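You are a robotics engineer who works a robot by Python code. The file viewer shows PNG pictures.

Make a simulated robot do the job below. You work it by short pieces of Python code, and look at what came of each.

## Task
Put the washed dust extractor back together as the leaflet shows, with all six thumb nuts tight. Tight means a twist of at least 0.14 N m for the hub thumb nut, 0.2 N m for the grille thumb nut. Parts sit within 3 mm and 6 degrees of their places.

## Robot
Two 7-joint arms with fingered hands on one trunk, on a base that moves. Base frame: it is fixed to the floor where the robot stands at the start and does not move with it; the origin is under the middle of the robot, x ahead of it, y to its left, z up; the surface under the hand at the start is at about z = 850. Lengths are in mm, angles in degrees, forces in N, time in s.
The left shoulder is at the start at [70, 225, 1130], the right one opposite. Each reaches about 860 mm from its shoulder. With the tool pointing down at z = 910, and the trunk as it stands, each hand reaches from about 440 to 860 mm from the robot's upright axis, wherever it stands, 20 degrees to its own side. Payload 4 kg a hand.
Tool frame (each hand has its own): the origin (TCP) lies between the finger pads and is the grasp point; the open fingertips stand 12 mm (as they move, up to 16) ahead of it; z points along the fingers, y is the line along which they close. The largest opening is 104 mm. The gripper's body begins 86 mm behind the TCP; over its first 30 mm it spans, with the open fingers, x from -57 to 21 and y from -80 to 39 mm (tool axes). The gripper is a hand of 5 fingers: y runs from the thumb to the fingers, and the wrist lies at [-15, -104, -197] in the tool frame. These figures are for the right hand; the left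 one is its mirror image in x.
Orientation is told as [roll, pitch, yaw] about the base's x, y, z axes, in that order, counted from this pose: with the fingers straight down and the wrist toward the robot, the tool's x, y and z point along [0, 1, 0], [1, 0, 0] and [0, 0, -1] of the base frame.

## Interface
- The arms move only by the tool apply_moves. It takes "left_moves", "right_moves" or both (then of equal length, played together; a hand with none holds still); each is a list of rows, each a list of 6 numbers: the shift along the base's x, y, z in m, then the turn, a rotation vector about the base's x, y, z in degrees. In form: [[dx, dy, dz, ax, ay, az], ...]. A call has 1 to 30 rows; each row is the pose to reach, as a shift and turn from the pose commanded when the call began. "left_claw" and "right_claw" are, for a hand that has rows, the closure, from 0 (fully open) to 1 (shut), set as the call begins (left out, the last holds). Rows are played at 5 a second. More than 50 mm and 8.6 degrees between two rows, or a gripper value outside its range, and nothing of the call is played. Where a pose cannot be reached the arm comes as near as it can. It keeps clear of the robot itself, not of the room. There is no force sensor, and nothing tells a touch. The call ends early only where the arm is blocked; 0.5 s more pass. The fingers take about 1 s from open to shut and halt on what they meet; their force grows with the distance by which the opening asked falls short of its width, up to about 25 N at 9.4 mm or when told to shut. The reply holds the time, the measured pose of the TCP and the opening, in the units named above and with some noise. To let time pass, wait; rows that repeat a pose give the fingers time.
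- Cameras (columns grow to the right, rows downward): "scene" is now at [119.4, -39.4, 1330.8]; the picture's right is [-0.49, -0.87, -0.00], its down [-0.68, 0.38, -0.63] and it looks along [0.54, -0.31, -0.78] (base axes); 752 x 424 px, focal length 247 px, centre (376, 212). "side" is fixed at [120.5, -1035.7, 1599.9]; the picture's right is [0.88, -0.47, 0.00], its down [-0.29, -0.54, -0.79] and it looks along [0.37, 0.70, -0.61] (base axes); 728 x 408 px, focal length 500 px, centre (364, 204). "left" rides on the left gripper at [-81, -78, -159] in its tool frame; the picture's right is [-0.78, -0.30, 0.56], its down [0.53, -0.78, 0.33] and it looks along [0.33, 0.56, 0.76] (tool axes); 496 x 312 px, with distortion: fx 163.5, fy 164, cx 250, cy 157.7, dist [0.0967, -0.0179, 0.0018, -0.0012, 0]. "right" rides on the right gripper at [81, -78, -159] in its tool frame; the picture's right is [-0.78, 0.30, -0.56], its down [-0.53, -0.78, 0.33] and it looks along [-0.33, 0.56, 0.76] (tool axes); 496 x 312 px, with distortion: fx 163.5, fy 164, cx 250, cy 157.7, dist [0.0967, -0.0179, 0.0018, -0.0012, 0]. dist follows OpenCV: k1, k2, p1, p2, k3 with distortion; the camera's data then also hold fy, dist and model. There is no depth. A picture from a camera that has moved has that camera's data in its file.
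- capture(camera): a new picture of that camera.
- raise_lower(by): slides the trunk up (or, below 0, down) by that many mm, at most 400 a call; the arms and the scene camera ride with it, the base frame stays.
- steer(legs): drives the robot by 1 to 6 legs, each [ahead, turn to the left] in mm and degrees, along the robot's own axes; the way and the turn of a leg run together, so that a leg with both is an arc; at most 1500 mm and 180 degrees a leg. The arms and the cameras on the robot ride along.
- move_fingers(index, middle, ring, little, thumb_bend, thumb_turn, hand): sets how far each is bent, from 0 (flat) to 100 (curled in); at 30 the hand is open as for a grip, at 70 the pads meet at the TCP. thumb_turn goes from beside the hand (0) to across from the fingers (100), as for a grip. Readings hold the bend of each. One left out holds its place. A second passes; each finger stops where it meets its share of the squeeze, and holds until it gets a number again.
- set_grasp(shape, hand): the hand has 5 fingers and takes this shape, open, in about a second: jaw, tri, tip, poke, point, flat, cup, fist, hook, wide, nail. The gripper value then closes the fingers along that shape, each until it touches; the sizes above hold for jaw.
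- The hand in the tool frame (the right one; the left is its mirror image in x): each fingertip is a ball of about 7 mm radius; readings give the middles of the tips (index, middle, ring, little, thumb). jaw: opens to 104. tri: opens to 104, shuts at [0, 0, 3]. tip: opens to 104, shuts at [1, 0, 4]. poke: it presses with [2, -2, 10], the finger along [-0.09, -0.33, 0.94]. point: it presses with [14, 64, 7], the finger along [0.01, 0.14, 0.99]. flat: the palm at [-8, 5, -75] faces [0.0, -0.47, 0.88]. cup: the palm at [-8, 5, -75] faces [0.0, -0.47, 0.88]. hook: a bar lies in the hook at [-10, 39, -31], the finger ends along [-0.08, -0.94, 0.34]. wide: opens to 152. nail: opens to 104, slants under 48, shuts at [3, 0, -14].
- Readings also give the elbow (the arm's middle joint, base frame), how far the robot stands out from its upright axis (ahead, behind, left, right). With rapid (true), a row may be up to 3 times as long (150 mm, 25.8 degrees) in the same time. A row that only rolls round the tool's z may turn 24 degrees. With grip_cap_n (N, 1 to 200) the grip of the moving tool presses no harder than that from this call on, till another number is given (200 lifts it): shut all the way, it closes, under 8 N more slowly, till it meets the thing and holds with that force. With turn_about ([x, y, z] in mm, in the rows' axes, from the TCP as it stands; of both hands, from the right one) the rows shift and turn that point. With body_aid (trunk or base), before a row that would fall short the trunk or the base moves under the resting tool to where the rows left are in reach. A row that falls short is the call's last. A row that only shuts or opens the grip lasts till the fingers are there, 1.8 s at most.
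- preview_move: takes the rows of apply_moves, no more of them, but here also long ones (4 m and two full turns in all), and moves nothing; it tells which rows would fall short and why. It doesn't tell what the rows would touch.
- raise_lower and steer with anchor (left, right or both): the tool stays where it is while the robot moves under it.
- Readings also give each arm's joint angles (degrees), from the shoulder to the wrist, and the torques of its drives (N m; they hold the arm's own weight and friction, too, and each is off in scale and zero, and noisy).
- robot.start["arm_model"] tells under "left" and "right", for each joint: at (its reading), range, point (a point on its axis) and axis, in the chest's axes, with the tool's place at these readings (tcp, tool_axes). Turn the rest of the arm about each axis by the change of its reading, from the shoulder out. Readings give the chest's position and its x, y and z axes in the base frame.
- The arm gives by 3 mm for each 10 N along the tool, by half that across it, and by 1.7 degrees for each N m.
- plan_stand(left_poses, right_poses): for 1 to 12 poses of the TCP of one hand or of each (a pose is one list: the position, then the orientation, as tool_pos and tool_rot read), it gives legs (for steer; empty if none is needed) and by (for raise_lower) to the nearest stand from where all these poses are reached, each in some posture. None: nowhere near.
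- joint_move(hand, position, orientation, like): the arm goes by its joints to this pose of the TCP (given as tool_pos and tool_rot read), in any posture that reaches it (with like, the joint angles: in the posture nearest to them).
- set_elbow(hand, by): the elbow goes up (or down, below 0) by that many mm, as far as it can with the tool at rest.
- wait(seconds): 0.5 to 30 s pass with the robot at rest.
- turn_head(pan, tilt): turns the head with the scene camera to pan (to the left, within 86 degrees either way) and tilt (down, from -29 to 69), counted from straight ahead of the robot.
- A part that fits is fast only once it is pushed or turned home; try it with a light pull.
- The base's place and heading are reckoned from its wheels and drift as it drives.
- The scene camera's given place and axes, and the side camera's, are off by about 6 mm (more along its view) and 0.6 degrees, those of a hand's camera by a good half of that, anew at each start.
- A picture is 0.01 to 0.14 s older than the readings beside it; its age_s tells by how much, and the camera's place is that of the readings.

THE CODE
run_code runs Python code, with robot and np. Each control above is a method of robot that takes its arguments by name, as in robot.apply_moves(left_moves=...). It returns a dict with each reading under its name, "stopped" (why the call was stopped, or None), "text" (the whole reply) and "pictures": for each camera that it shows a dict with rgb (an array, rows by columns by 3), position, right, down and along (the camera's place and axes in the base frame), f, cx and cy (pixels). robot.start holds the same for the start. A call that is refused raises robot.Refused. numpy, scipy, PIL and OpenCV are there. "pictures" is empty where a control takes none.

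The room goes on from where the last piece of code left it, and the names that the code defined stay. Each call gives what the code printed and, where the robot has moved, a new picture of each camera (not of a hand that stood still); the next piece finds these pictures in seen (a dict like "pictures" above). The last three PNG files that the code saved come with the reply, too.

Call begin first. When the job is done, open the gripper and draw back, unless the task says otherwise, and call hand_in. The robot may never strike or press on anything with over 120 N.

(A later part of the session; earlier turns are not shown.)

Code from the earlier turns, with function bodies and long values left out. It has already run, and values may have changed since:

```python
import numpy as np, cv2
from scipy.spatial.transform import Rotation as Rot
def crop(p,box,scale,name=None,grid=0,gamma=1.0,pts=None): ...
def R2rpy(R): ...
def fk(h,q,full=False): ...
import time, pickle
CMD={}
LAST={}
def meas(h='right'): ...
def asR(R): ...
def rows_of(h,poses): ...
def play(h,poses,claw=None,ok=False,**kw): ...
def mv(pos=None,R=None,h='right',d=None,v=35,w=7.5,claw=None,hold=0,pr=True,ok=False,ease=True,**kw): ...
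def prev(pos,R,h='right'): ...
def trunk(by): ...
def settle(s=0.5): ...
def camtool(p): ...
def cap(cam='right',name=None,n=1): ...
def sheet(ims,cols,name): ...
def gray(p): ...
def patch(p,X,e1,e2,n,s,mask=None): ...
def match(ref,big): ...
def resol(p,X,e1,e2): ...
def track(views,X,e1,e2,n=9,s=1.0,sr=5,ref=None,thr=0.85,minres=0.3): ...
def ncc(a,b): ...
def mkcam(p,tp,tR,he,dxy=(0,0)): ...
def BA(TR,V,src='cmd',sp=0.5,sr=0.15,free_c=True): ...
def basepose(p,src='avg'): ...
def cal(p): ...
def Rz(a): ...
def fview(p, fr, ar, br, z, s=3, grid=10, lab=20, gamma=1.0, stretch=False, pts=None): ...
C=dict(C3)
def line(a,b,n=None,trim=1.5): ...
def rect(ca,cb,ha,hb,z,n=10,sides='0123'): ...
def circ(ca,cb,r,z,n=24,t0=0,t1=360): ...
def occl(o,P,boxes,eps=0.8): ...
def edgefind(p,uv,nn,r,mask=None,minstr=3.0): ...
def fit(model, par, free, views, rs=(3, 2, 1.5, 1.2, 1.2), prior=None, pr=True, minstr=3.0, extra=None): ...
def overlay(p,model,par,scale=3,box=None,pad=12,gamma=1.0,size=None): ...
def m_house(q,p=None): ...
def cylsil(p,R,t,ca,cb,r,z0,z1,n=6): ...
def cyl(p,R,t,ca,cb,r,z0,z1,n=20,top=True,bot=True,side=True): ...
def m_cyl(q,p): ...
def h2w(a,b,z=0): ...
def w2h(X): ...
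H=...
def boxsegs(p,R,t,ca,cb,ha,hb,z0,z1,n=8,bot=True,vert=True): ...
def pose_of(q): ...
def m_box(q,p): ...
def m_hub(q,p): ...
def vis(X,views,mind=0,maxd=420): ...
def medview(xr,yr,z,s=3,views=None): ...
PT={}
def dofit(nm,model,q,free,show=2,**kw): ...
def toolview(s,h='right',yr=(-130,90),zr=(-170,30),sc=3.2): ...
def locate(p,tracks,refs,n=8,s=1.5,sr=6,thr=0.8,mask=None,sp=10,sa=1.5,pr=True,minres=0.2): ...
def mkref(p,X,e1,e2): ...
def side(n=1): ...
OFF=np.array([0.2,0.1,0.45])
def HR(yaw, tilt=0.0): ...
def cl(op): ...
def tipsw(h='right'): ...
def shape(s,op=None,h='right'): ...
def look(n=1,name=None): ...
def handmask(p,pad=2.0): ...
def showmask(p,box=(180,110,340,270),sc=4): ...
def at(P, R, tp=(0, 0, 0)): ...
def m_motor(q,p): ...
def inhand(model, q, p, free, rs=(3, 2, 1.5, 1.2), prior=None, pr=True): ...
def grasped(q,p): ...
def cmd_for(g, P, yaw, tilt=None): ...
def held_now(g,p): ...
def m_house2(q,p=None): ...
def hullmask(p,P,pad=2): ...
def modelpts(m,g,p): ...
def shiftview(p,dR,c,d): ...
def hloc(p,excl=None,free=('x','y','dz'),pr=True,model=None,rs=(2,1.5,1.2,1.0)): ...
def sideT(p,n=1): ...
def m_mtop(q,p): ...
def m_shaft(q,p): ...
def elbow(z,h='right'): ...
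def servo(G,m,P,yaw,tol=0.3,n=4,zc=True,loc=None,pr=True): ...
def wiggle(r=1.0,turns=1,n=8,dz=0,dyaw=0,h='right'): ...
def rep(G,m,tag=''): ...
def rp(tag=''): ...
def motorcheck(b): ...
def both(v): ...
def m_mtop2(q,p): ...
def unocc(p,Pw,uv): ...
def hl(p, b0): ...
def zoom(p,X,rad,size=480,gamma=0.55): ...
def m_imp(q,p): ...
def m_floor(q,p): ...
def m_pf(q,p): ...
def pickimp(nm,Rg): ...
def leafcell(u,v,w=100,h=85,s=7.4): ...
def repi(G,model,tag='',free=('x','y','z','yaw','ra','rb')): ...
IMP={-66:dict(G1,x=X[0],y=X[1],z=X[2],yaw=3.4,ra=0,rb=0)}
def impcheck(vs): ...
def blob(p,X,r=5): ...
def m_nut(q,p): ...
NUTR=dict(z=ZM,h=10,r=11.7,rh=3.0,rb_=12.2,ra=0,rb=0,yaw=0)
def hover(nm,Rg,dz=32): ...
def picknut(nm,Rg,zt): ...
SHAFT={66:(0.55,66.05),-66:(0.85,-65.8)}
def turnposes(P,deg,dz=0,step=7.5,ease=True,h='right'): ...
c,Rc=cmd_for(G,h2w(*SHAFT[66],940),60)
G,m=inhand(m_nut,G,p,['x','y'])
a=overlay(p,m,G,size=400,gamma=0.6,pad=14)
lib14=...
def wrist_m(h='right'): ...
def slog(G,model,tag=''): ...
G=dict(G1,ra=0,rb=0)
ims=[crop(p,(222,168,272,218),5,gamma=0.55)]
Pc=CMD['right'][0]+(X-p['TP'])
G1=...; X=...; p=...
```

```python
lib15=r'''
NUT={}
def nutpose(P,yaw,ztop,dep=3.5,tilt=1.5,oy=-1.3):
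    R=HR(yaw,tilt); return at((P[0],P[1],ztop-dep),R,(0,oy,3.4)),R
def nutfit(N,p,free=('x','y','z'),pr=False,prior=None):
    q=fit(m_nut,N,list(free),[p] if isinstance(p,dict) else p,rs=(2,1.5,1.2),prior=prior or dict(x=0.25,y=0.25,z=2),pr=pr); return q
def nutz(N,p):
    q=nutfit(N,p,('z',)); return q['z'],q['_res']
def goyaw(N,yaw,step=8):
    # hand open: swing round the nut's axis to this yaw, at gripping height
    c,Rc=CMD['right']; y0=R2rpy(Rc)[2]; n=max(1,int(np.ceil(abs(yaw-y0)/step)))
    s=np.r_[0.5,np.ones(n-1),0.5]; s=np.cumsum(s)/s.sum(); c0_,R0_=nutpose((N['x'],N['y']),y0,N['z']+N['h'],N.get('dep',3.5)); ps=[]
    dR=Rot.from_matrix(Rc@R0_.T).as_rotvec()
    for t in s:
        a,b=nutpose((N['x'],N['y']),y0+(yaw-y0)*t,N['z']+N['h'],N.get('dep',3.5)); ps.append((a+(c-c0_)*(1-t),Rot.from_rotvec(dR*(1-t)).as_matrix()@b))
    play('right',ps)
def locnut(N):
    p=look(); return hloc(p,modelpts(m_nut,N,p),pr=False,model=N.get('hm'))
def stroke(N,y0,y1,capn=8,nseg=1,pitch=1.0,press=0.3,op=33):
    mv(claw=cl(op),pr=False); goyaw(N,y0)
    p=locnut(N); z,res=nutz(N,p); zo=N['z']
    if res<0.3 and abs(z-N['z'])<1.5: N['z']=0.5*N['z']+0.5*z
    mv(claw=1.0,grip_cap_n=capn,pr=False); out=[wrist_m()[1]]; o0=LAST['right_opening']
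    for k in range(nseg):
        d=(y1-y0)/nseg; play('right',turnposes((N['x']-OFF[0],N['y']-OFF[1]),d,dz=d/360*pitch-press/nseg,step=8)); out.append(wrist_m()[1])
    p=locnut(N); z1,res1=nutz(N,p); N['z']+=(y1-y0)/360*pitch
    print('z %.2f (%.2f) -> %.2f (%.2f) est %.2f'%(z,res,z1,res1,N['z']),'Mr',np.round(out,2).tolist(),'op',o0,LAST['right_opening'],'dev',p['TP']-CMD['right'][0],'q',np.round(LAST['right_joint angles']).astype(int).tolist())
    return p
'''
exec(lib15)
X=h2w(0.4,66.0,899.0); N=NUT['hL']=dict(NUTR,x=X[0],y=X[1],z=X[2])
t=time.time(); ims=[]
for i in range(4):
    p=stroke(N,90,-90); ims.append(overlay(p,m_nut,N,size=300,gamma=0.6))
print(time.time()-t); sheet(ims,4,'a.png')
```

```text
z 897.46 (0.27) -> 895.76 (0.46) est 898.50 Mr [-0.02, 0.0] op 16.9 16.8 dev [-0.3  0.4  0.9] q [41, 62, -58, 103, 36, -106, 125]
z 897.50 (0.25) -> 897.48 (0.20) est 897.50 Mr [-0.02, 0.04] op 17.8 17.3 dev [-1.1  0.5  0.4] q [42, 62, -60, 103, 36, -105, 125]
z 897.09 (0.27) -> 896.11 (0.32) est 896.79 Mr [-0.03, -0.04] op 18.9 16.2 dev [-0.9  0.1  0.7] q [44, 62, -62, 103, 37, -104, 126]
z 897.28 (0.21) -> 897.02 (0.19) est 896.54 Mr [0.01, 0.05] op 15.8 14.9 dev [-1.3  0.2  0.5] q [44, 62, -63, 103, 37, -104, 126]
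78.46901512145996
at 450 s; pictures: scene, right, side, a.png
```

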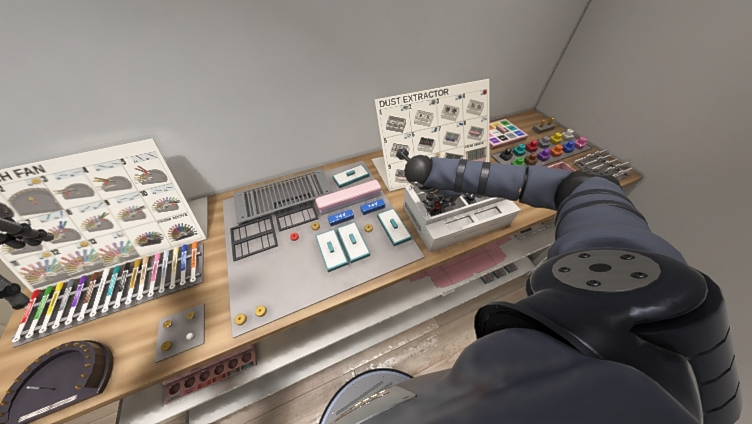

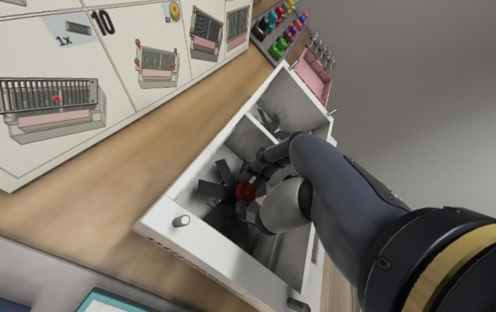

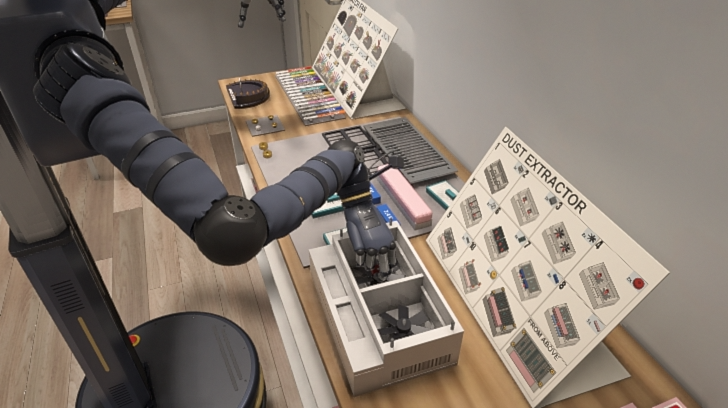

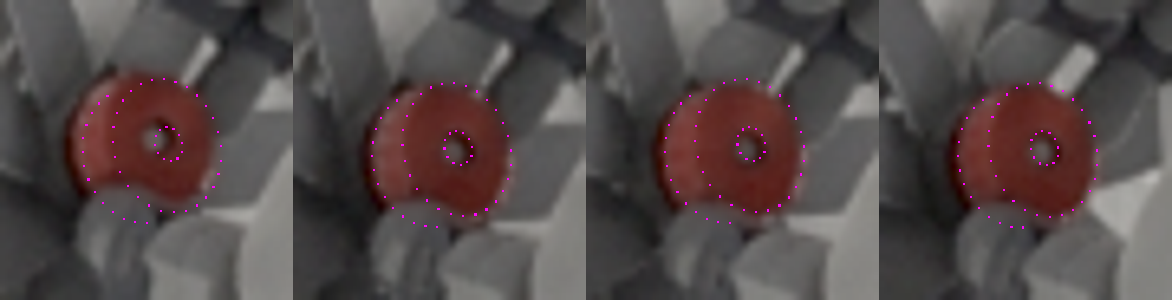

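```python
def rewind(N,y0,op=33,b=None):
    mv(claw=cl(op),pr=False,hold=1); pa=locnut(N); goyaw(N,y0); pb=locnut(N)
    q=nutfit(N,[pa,pb],prior=dict(x=1,y=1,z=2)); s='nut %s res %.2f'%(np.round(w2h((q['x'],q['y'],q['z'])),2).tolist(),q['_res'])
    if q['_res']<0.3 and np.linalg.norm([q[k]-N[k] for k in 'xyz'])<2.5: N.update({k:q[k] for k in 'xyz'})
    else: s+=' REJECTED'
    if b is not None:
        vv=[]
        for v in (pa,pb): v=dict(v); v['mask']=v['mask']|hullmask(v,modelpts(m_nut,N,v),1); vv.append(v)
        best=None
        for dy in (0,-8,8,-17,17,25):
            i=fit(m_imp,dict(IMP[b],yaw=IMP[b]['yaw']+dy,ra=0,rb=0),['x','y','z','yaw','ra','rb'],vv,rs=(3,2,1.5,1.2),extra=unocc,pr=False,prior=dict(x=1,y=1,z=1,ra=2,rb=2))
            if best is None or i['_res']<best['_res']: best=i
            if best['_res']<0.17: break
        i=best; IMP[b]=i
        s+=' | imp %s yaw %.1f tilt %.1f %.1f res %.2f'%(np.round(w2h((i['x'],i['y'],i['z'])),1).tolist(),i['yaw'],i['ra'],i['rb'],i['_res'])
    print(s); return pa,pb
def twist(N,deg,capn=8,nseg=1,pitch=1.0,press=0.3,close=True):
    if close: mv(claw=1.0,grip_cap_n=capn,pr=False)
    out=[wrist_m()[1]]; ops=[LAST['right_opening']]; dr=[]
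    for k in range(nseg):
        d=deg/nseg; play('right',turnposes((N['x']-OFF[0],N['y']-OFF[1]),d,dz=d/360*pitch-press/nseg,step=8)); out.append(wrist_m()[1]); ops.append(LAST['right_opening'])
        dr.append(np.degrees(Rot.from_matrix(meas()[1]@CMD['right'][1].T).as_rotvec())[2])
    print('   Mr',np.round(out,2).tolist(),'op',ops,'drz',np.round(dr,1).tolist(),'dev',meas()[0]-CMD['right'][0],'q',np.round(LAST['right_joint angles']).astype(int).tolist())
    return out
pa,pb=rewind(N,90,b=66)
for i in range(2):
    twist(N,-180,nseg=3); pa,pb=rewind(N,90,b=66)
sheet([overlay(v,m_nut,N,size=370,gamma=0.6) for v in(pa,pb)]+[overlay(v,m_imp,IMP[66],size=370,gamma=0.6) for v in(pa,pb)],4,'a.png')
```

```text
nut [0.19, 66.07, 896.44] res 0.26 | imp [0.1, 66.7, 876.9] yaw 14.9 tilt -0.3 0.0 res 0.13
   Mr [-0.04, -0.05, 0.04, 0.02] op [15.8, 15.7, 16.1, 13.1] drz [0.1, 0.2, 0.1] dev [-0.3 -1.1  1.5] q [45, 63, -64, 103, 38, -103, 127]
nut [0.27, 65.99, 895.99] res 0.22 | imp [0.1, 66.7, 876.7] yaw 33.8 tilt -0.4 -0.2 res 0.13
   Mr [-0.02, 0.01, 0.04, 0.04] op [16.8, 16.8, 16.4, 16.5] drz [0.1, -0.2, 0.1] dev [ 0.3  0.1 -0.2] q [46, 63, -66, 103, 38, -103, 128]
nut [0.43, 65.9, 895.45] res 0.25 | imp [-0.0, 66.2, 876.9] yaw 33.1 tilt -0.4 -0.2 res 0.14
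at 488 s; pictures: scene, right, side, a.png
```

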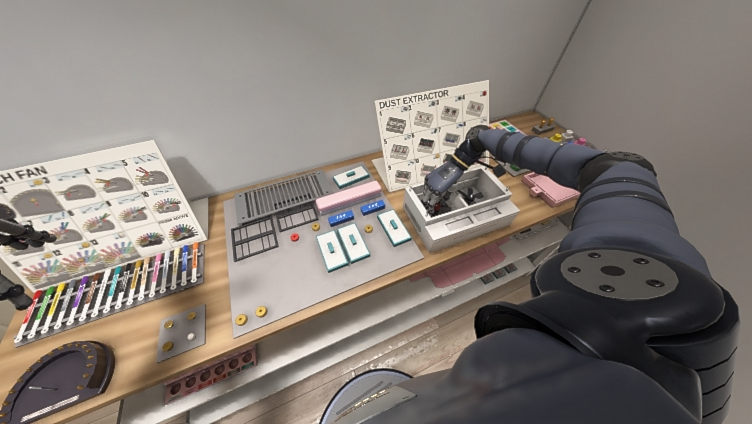

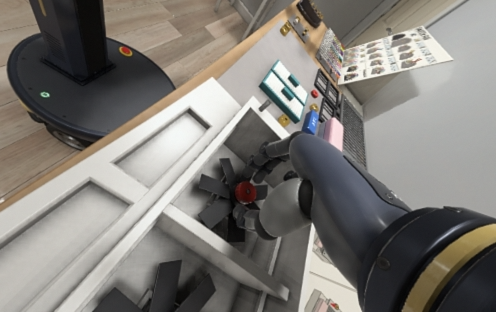

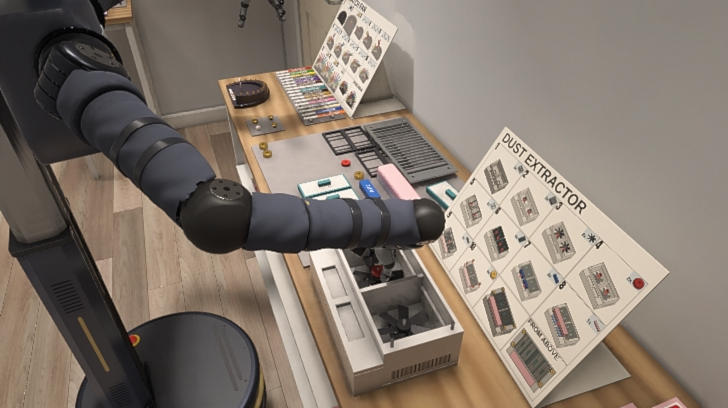

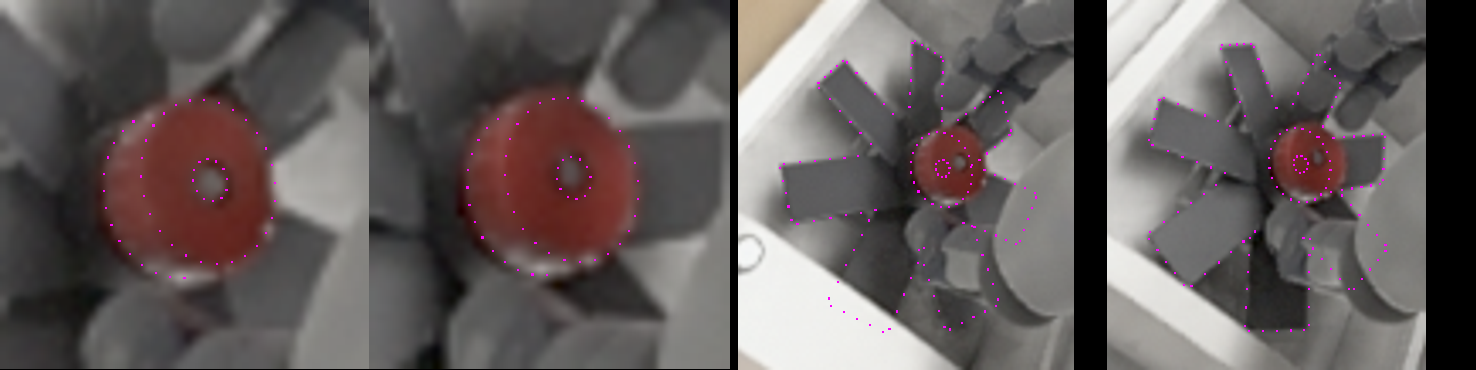

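```python
N['dep']=3.0
for i in range(4):
    o=twist(N,-180,nseg=6); z0=N['z']; pa,pb=rewind(N,90,b=66)
    if max(o)>0.13: break
sheet([overlay(v,m_nut,N,size=370,gamma=0.6) for v in(pa,pb)],4,'a.png')
```

```text
Mr [-0.04, -0.03, 0.02, 0.05, -0.01, 0.05, 0.06] op [16.2, 15.7, 15.8, 15.8, 15.8, 15.8, 15.0] drz [0.2, 0.2, 0.2, 0.3, 0.4, 0.4] dev [-0.2  1.1  0.6] q [48, 63, -69, 103, 39, -102, 128]
nut [0.29, 65.89, 894.72] res 0.24 | imp [-0.1, 66.1, 876.8] yaw 33.2 tilt -0.3 -0.1 res 0.15
   Mr [-0.0, 0.04, 0.14, 0.19, -0.03, 0.04, 0.12] op [16.2, 15.4, 15.1, 16.0, 14.3, 16.5, 12.8] drz [0.5, 0.3, 0.5, 0.2, 0.5, 0.5] dev [0.7 0.2 2.9] q [51, 64, -71, 103, 40, -102, 128]
nut [0.03, 65.97, 894.52] res 0.35 REJECTED | imp [-0.5, 66.1, 876.8] yaw 19.5 tilt -0.4 -0.2 res 0.13
at 522 s; pictures: scene, right, side, a.png
```

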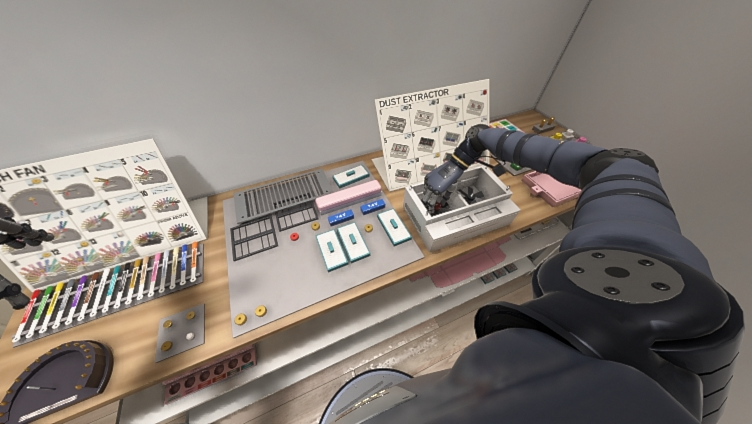

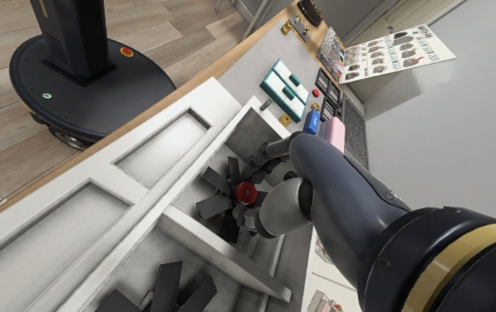

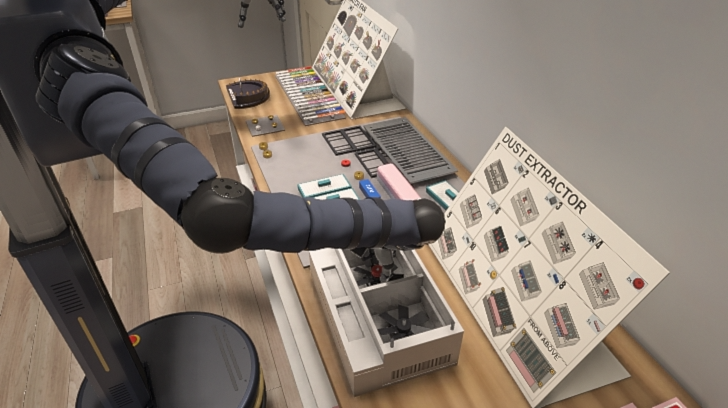

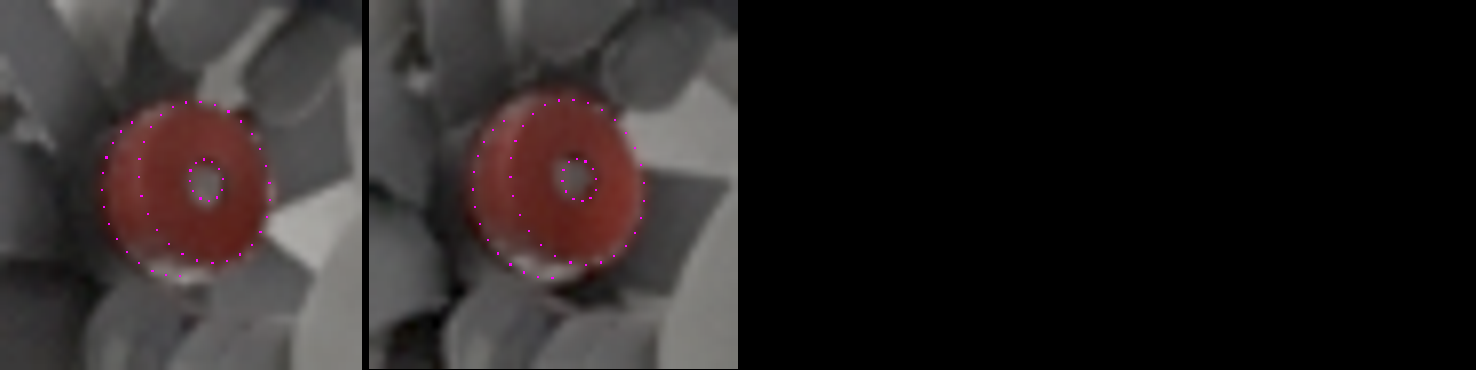

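```python
def mr_avg(n=3):
    o=[wrist_m()[1]]
    for i in range(n-1): settle(); o.append(wrist_m()[1])
    return float(np.mean(o))
def tighten(N,goal,capn=18,step=4,nmax=14,press=1.0):
    m0=mr_avg(4)
    mv(claw=1.0,grip_cap_n=capn,pr=False,hold=1); mv(d=(0,0,-press),pr=False); out=[]
    print('open %.2f closed %.2f'%(m0,mr_avg()),'op',LAST['right_opening'],LAST['right_fingertips'])
    for k in range(nmax):
        play('right',turnposes((N['x']-OFF[0],N['y']-OFF[1]),-step,step=2.5)); t=(mr_avg(2)-m0)/0.88
        dr=np.degrees(Rot.from_matrix(meas()[1]@CMD['right'][1].T).as_rotvec())
        out.append((round(t,2),round(dr[2],1),LAST['right_opening']))
        if t>goal: break
    print('twist,drz,op',[tuple(float(x) for x in o) for o in out]); print(LAST['right_fingertips'])
    m1=mr_avg(4); R1=meas()[1]
    mv(claw=cl(33),pr=False,hold=1); m2=mr_avg(4); R2=meas()[1]
    print('held-minus-released twist %.2f Nm; spring-back'%((m1-m2)/0.88),np.round(np.degrees(Rot.from_matrix(R1@R2.T).as_rotvec()),2).tolist())
N.update(z=894.5,dep=3.8); goyaw(N,80)
tighten(N,0.30)
pa,pb=rewind(N,-60,b=66)
sheet([overlay(v,m_nut,N,size=370,gamma=0.6) for v in(pa,pb)],4,'a.png')
```

```text
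open -0.02 closed -0.01 op 11.9 [[8.7, 12.6, 4.2], [-8.1, 13.6, 3.3], [-25.4, -4.6, -65.2], [-36.9, -6.8, -70.2], [-0.7, -16.0, 2.8]]
twist,drz,op [(0.08, 0.3, 10.6), (0.1, 0.1, 11.4), (0.17, 0.6, 11.8), (0.22, 0.7, 11.5), (0.23, 0.9, 11.5), (0.25, 0.9, 11.5), (0.36, 0.5, 11.1)]
[[8.3, 13.2, 5.1], [-9.7, 13.2, 3.0], [-24.8, -4.0, -65.8], [-36.9, -6.8, -70.2], [-2.8, -17.1, 3.0]]
held-minus-released twist 0.33 Nm; spring-back [-0.14, -0.02, 0.4]
nut [0.33, 65.84, 894.53] res 0.28 | imp [-0.5, 66.1, 876.9] yaw 18.0 tilt -0.3 0.1 res 0.16
at 544 s; pictures: scene, right, side, a.png
```

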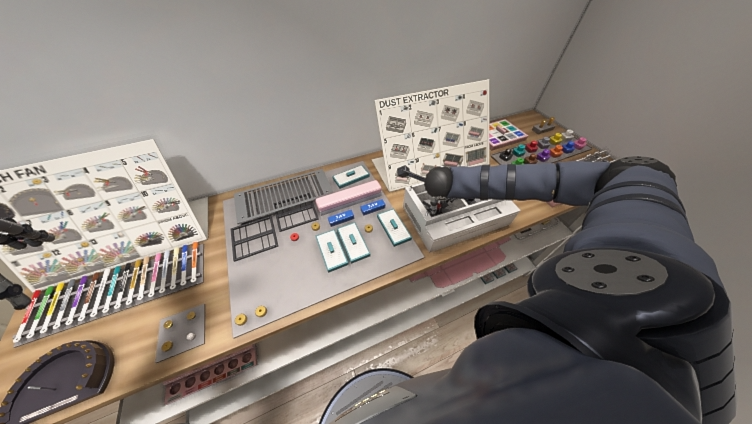

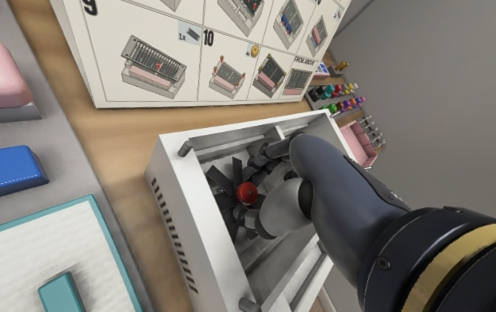

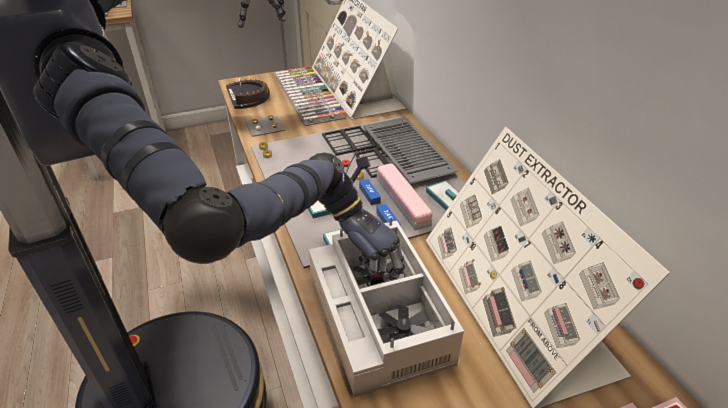

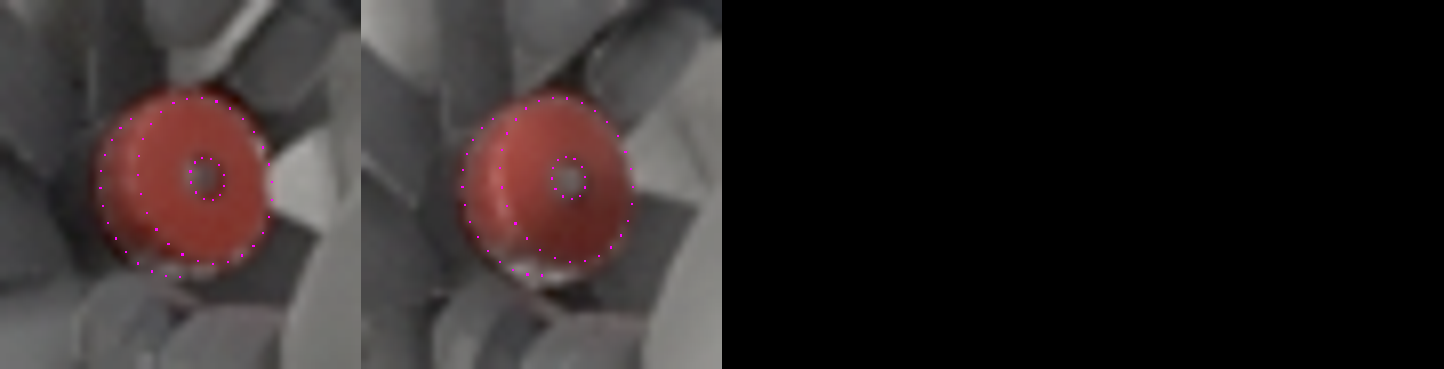

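```python
mv(d=(0,0,15),v=6,pr=False); mv(d=(0,0,85),v=20,pr=False)
mv((520,-250,1000),10,pr=False)
mv((640,-70,935),10,pr=False); nv=[look(2)]
mv((650,-20,935),45,pr=False); nv.append(look(2))
PT['r2']=fit(m_nut,dict(NUTR,x=596.5,y=-22.8),['x','y'],nv+[C['c11'],C['c14']],rs=(3,2,1.5,1.2))
Rg=HR(30,1.5)
mv((PT['r2']['x'],PT['r2']['y'],930),Rg,pr=False)
q2,p=hover('r2',Rg); a=overlay(p,m_nut,q2,size=400,gamma=0.7)
if q2['_res']<0.35 and np.hypot(q2['x']-PT['r2']['x'],q2['y']-PT['r2']['y'])<1.5:
    G,m,p,p0=picknut('r2',Rg,8.3); sheet([a,overlay(p0,m,G,size=400,gamma=0.7),overlay(p,m,G,size=400,gamma=0.7)],3,'a.png')
else: a.save('a.png')
```

```text
x=596.99(0.05) y=-22.33(0.05) n 215 res 0.25
 r pos [597.1 -22.3 894.3] rot [0.0, -1.3, 30.0] dev [-0.5 -0.3  1. ] [-0.1  0.2 -0. ] open 34.5 q [60, 25, -81, 85, 41, -52, 39] 
x=596.13(0.11) y=-22.19(0.12) n 44 res 0.11
x=597.00(0.11) y=-21.97(0.11) n 45 res 0.09
rel [-0.2 -1.4  3.6]
dev [0.7 0.8 0.8] [598.1 -21.4 870.4]
 r pos [599.  -21.9 870.9] rot [0.0, -1.3, 30.0] dev [1.6 0.3 1.3] [-0.1  0.2 -0. ] open 16.9 q [58, 24, -81, 82, 39, -49, 38] 
[[8.4, 13.4, 3.7], [-8.6, 15.9, 3.6], [-25.1, -6.7, -62.9], [-35.7, -8.4, -69.2], [-0.4, -17.4, 2.9]]
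x=598.96(0.15) y=-22.37(0.12) n 32 res 0.09
{'x': np.float64(0.89), 'y': np.float64(-0.91), 'z': np.float64(-12.09), 'yaw': 0}
x=0.73(0.45) y=-1.05(0.31) z=-12.13(0.39) ra=-1.34(1.91) rb=0.53(1.96) n 32 res 0.12
at 563 s; pictures: scene, right, side, a.png
```

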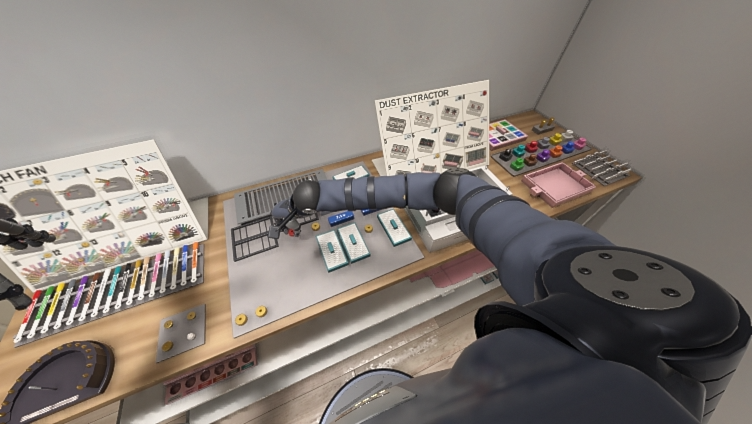

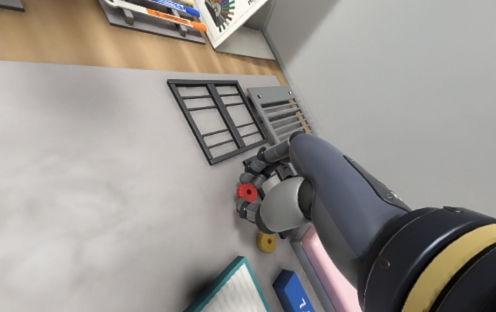

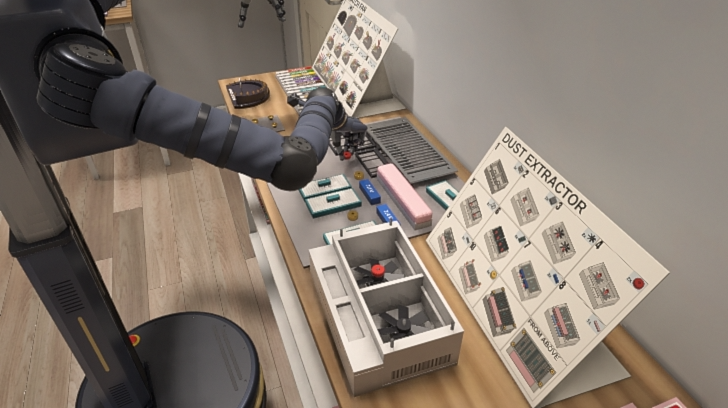

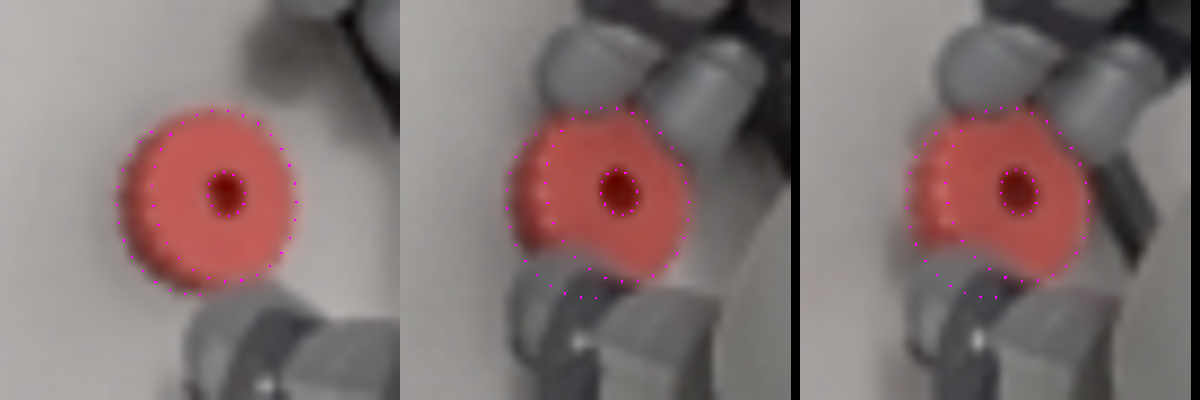

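```python
G.update(ra=0,rb=0)
mv(d=(0,0,100),v=20,pr=False)
mv((500,-300,1000),HR(30,1.5),pr=False); print(LAST['right_elbow']); 
c,Rc=cmd_for(G,h2w(*SHAFT[-66],980),45); mv(c,Rc); print(LAST['right_elbow'])
elbow(1160)
ps=turnposes(c,-165,step=15); ps=[(a-[0,0,85],b) for a,b in ps]
print(robot.preview_move(right_moves=rows_of('right',ps))['text'][:200])
def setnut(G,P,ztop,yaw,zmin):
    c,Rc=cmd_for(G,(P[0],P[1],ztop+30),yaw); mv(c,Rc,v=15,pr=False)
    mv(d=(0,0,-25),v=8,pr=False)
    p=look(3); G1,m=inhand(m_nut,G,p,['x','y','z','ra','rb'],prior=dict(z=0.3,ra=2,rb=2)); G,m=inhand(m_nut,G,p,['x','y'])
    p=servo(G,m,(P[0],P[1],ztop+3.2),None,tol=0.35,n=6)
    a=overlay(p,m,G,size=400,gamma=0.6,pad=14)
    for k in range(12):
        mv(d=(0,0,-1.5),v=1.5,pr=False); p,G1,X,dev=repi(G,m_nut,free=('x','y','ra','rb'))
        if dev[2]>1.5 or X[2]<zmin: break
    sheet([a,overlay(p,m,G1,size=400,gamma=0.6,pad=14)],2,'a.png')
    return dict(G1,ra=0,rb=0),X,p
G,X,p=setnut(G,h2w(*SHAFT[-66]),904.3,45,896)
```

```text
[159.3, -539.4, 1236.8]
 r pos [ 439.8 -574.9  992.4] rot [-0.3, -1.3, 75.0] dev [0.8 0.3 0.7] [-0.1 -0.2 -0. ] open 17.0 q [65, 78, -74, 55, 129, -87, -103] 
[153.8, -540.3, 1243.7]
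elbow [162.4, -519.1, 1159.1] r pos [ 437.7 -575.2  991.6] rot [-0.2, -1.3, 74.9] dev [-1.3  0.  -0.1] [-0.1 -0.1 -0.1] open 17.0 q [30, 63, -5, 55, 93, -105, -97] 
every row is in reach
right fingertips at the last pose, as now bent (base frame): [[448.0, -588.0, 904.0], [431.0, -591.0, 904.0], [415.0, -569.0, 972.0], [403.0, -568.0, 978.0], [439.0, -558.0, 904.
x=0.87(0.38) y=-1.05(0.27) z=-12.16(0.30) ra=2.07(1.60) rb=1.61(1.72) n 29 res 0.12
x=1.07(0.17) y=-1.34(0.15) n 29 res 0.22
 servo err [-0.82, -0.62, -0.98] yaw 0.00 tilt [0.09, -0.29]
 servo err [0.42, -0.03, -0.82] yaw 0.00 tilt [0.13, -0.3]
 servo err [-0.74, 0.42, 0.66] yaw 0.00 tilt [0.12, -0.24]
 servo err [-0.63, 0.57, -0.89] yaw 0.00 tilt [0.19, -0.3]
 servo err [0.21, 0.07, -0.48] yaw 0.00 tilt [0.05, -0.3]
 [0.31, -65.51, 905.64] [45.   3.8  4.4] dev [1.6 0.1 0. ] inhand [0.6, -0.7, -12.1] res 0.09 open 17.1
 [0.41, -64.82, 905.03] [45.   3.1  5. ] dev [2.  0.7 0.9] inhand [0.5, -0.5, -12.1] res 0.12 open 17.1
 [0.0, -64.78, 904.8] [45.   2.9  4.6] dev [1.3 0.8 2.2] inhand [0.7, -0.7, -12.1] res 0.13 open 17.1
at 579 s; pictures: scene, right, side, a.png
```

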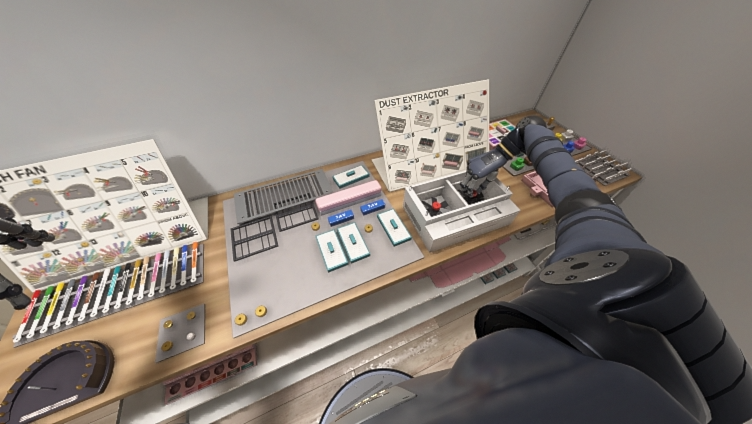

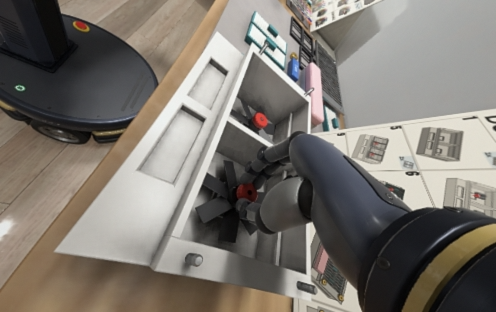

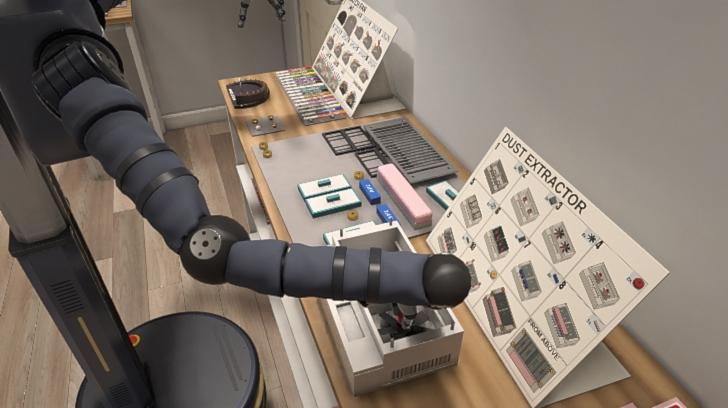

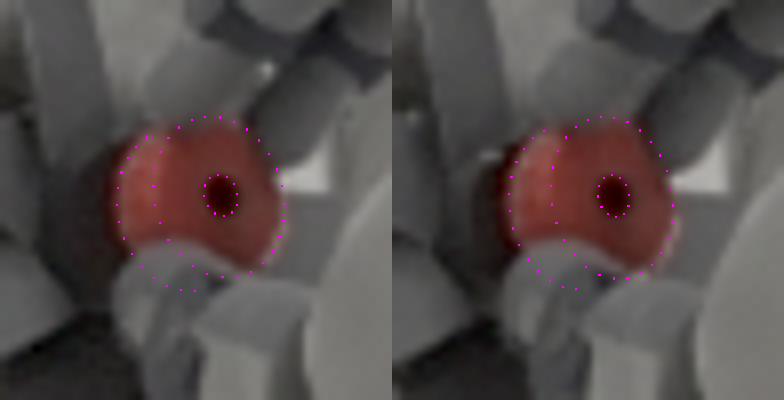

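```python
mv(d=(0,0,1.5),pr=False)
mv(d=Rz(H['yaw'])@[0.85,-1.0,0],v=0.7,pr=False); p,G1,X,dev=repi(G,m_nut,free=('x','y'))
for k in range(3):
    if X[2]<903.3: break
    wiggle(0.8+0.4*k,dz=-0.6); p,G1,X,dev=repi(G,m_nut,free=('x','y'))
if X[2]<903.5:
    for k in range(6):
        mv(d=(0,0,-1.3),v=1.5,pr=False); p,G1,X,dev=repi(G,m_nut,free=('x','y'))
        if dev[2]>1.5: break
overlay(p,m,G1,size=400,gamma=0.6,pad=14).save('a.png')
```

```text
[0.87, -66.01, 903.8] [44.9  0.1 -0.3] dev [ 1.   0.8 -0.3] inhand [0.7, -1.1, -12.1] res 0.27 open 17.1
 [1.1, -66.3, 903.28] [44.9  0.2 -0.3] dev [ 0.8  0.6 -0.2] inhand [0.9, -1.4, -12.1] res 0.21 open 17.5
 [1.09, -66.26, 902.23] [44.8  0.1 -0.3] dev [ 0.8  0.5 -0. ] inhand [1.0, -1.3, -12.1] res 0.24 open 17.5
 [0.25, -65.96, 900.55] [44.8  0.1 -0.3] dev [-0.1  1.  -0.4] inhand [1.0, -1.4, -12.1] res 0.20 open 17.5
 [0.63, -65.34, 899.62] [44.8 -0.  -0.4] dev [ 0.6  1.4 -0. ] inhand [0.9, -1.2, -12.1] res 0.25 open 17.5
 [0.1, -65.77, 899.18] [44.9  0.1 -0.4] dev [-0.2  1.3  0.8] inhand [1.0, -1.5, -12.1] res 0.19 open 17.6
 [0.37, -65.72, 898.95] [44.9  0.1 -0.4] dev [-0.1  1.2  1.9] inhand [1.2, -1.5, -12.1] res 0.19 open 17.6
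at 584 s; pictures: scene, right, side, a.png
```

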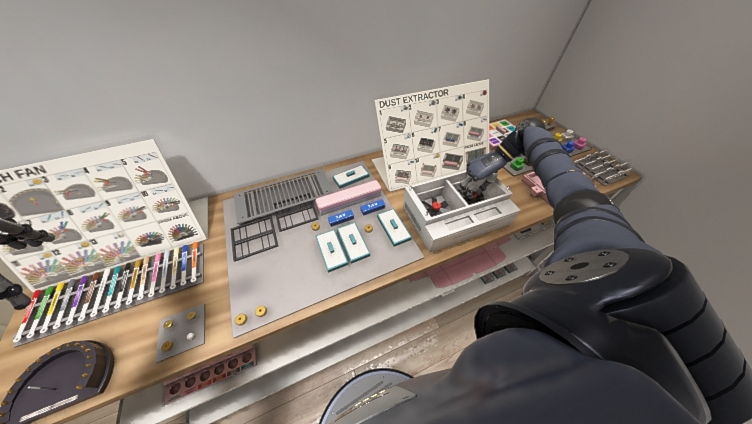

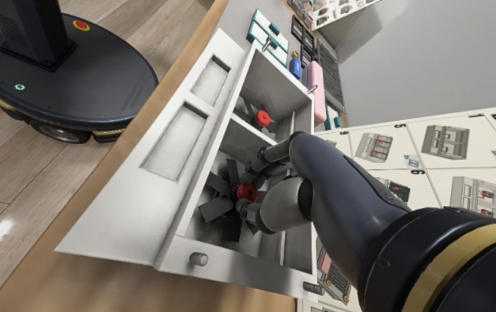

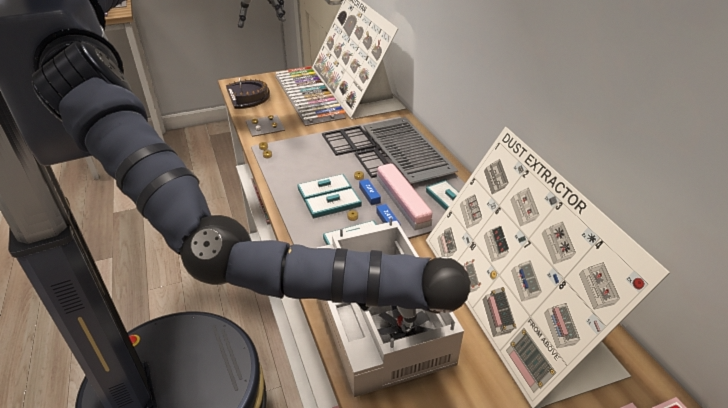

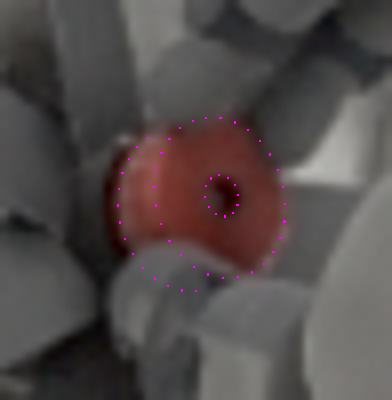

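```python
X=h2w(0.5,-65.8,899.0); N=NUT['hR']=dict(NUTR,x=X[0],y=X[1],z=X[2],dep=3.3)
mv(d=(-0.2,0.7,0.6),pr=False)
twist(N,-170,nseg=3,close=False,press=0); N['z']-=0.47; pa,pb=rewind(N,75,b=-66)
for i in range(5):
    o=twist(N,-175,nseg=2); N['z']-=0.48; pa,pb=rewind(N,75,b=-66 if i%2 else None)
    if max(o)>0.13: break
sheet([overlay(v,m_nut,N,size=370,gamma=0.6) for v in(pa,pb)],4,'a.png')
```

```text
Mr [0.03, 0.02, -0.01, -0.03] op [17.9, 15.6, 17.1, 17.9] drz [-0.1, 0.1, -0.0] dev [-0.3  0.7  1.4] q [12, 35, 10, 92, -6, -104, 76]
nut [0.1, -65.84, 897.72] res 0.19 | imp [0.1, -65.5, 876.7] yaw 6.6 tilt -0.0 0.1 res 0.14
   Mr [-0.01, -0.06, -0.04] op [20.1, 17.9, 17.7] drz [-0.0, 0.4] dev [-0.1 -0.7  0.9] q [12, 39, 6, 91, -2, -107, 84]
nut [-0.01, -65.9, 897.54] res 0.18
   Mr [-0.03, 0.04, 0.02] op [16.3, 14.7, 15.5] drz [0.3, 0.1] dev [-0.  -0.3  0.9] q [12, 44, 0, 91, 4, -106, 90]
nut [0.09, -65.52, 897.04] res 0.30 | imp [0.2, -65.1, 876.7] yaw -6.1 tilt -0.2 -0.1 res 0.14
   Mr [0.01, -0.08, 0.07] op [15.7, 15.5, 15.6] drz [0.3, 0.1] dev [ 0.2 -1.3  1.7] q [12, 50, -7, 91, 12, -105, 97]
nut [0.45, -65.61, 896.72] res 0.28
   Mr [-0.04, -0.07, 0.06] op [14.9, 16.7, 17.5] drz [0.1, 0.1] dev [-0.1  1.3  1.5] q [14, 55, -14, 90, 19, -104, 102]
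nut [0.44, -65.68, 896.1] res 0.28 | imp [0.5, -65.2, 876.7] yaw 17.1 tilt -0.2 -0.0 res 0.15
   Mr [0.04, -0.07, 0.04] op [21.1, 17.4, 18.1] drz [0.3, 0.2] dev [1.1 1.  1.3] q [14, 54, -12, 90, 18, -104, 101]
nut [-0.08, -65.73, 895.59] res 0.36 REJECTED
at 669 s; pictures: scene, right, side, a.png
```

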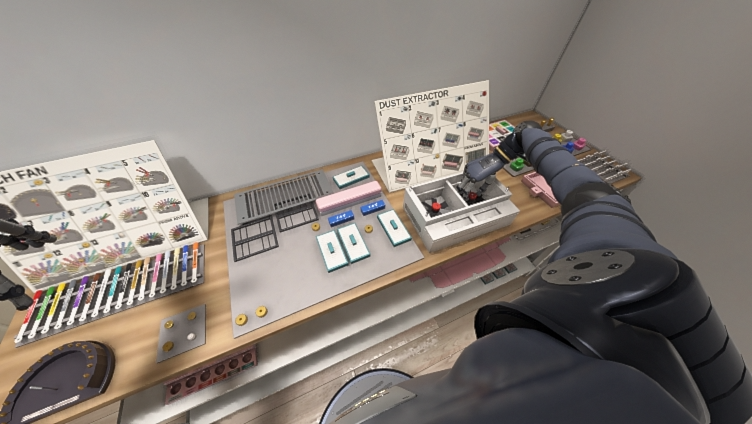

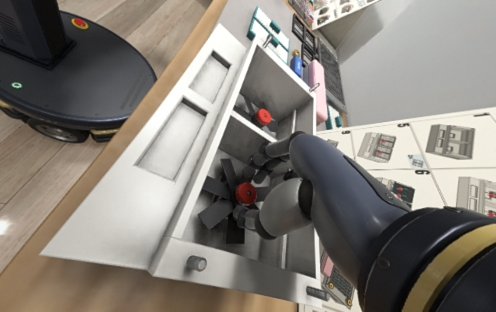

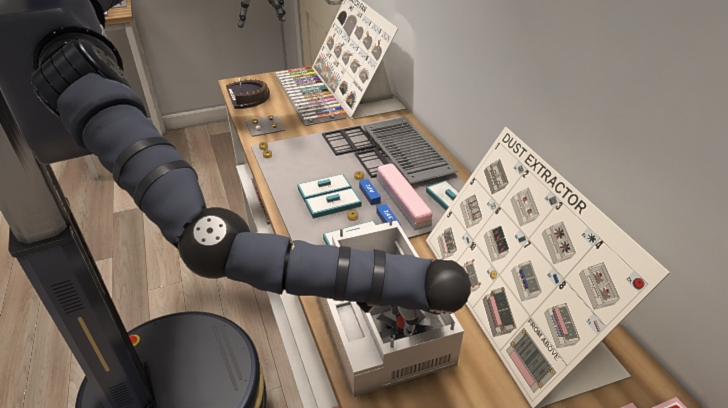

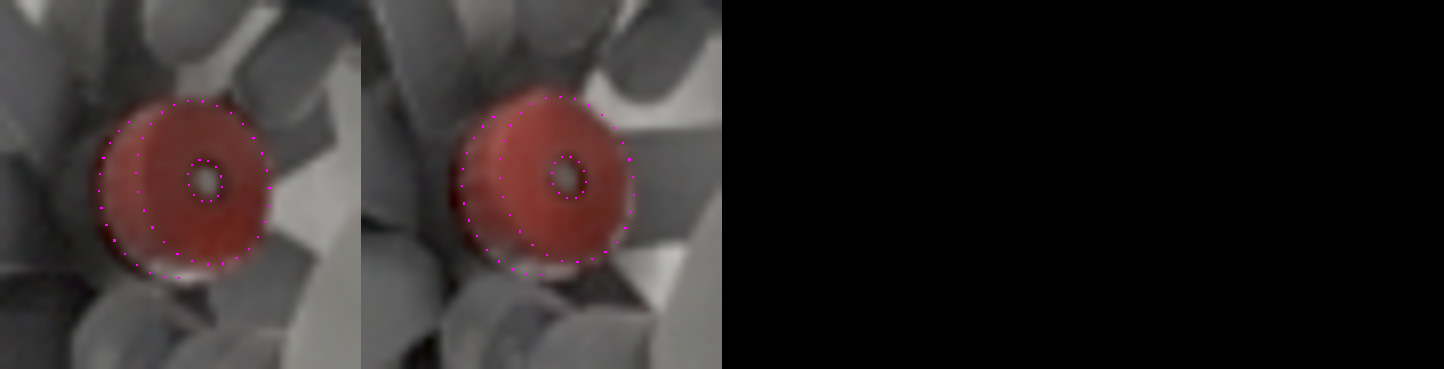

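```python
def twist2(N,deg,capn=8,nseg=6,thr=0.14,pitch=1.0):
    mv(claw=1.0,grip_cap_n=capn,pr=False); out=[wrist_m()[1]]; hit=False
    for k in range(nseg):
        d=deg/nseg; play('right',turnposes((N['x']-OFF[0],N['y']-OFF[1]),d,dz=d/360*pitch-0.3/nseg,step=8)); t=wrist_m()[1]
        if t>thr-0.04: t=mr_avg(3)
        out.append(t)
        if t>thr: hit=True; break
        N['z']+=d/360*pitch
    print('   Mr',np.round(out,2).tolist(),'op',LAST['right_opening'],'yaw',LAST['right_tool_rot'][2]); return hit
N['dep']=3.0
for i in range(4):
    hit=twist2(N,-175); N['z']=max(N['z'],894.3); pa,pb=rewind(N,75,b=-66)
    if hit: break
if hit and N['z']<895:
    N.update(dep=3.8); goyaw(N,65); tighten(N,0.30)
    pa,pb=rewind(N,-70,b=-66)
sheet([overlay(v,m_nut,N,size=370,gamma=0.6) for v in(pa,pb)],4,'a.png')
```

```text
Mr [0.01, -0.03, 0.01, -0.05, -0.04, -0.02, 0.04] op 14.0 yaw -100.1
nut [-0.46, -65.57, 895.11] res 0.26 | imp [-0.5, -65.1, 876.7] yaw 16.6 tilt -0.1 0.1 res 0.13
   Mr [-0.04, -0.02, 0.06, 0.07, 0.03, 0.06, 0.06] op 13.2 yaw -99.6
nut [-0.01, -65.66, 894.56] res 0.31 REJECTED | imp [0.2, -65.2, 876.6] yaw 20.4 tilt -0.4 0.0 res 0.14
   Mr [0.04, -0.05, 0.03, 0.09, 0.08, 0.08, 0.08] op 10.9 yaw -99.9
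nut [0.23, -65.56, 894.38] res 0.28 | imp [0.6, -65.6, 876.5] yaw 10.1 tilt -0.1 -0.0 res 0.13
   Mr [0.01, 0.12, 0.04, 0.04, 0.07, 0.08, 0.09] op 6.3 yaw -100.3
nut [-0.15, -65.85, 894.51] res 0.28 | imp [0.4, -66.1, 876.7] yaw 16.4 tilt -0.2 -0.0 res 0.14
at 742 s; pictures: scene, side, a.png
```

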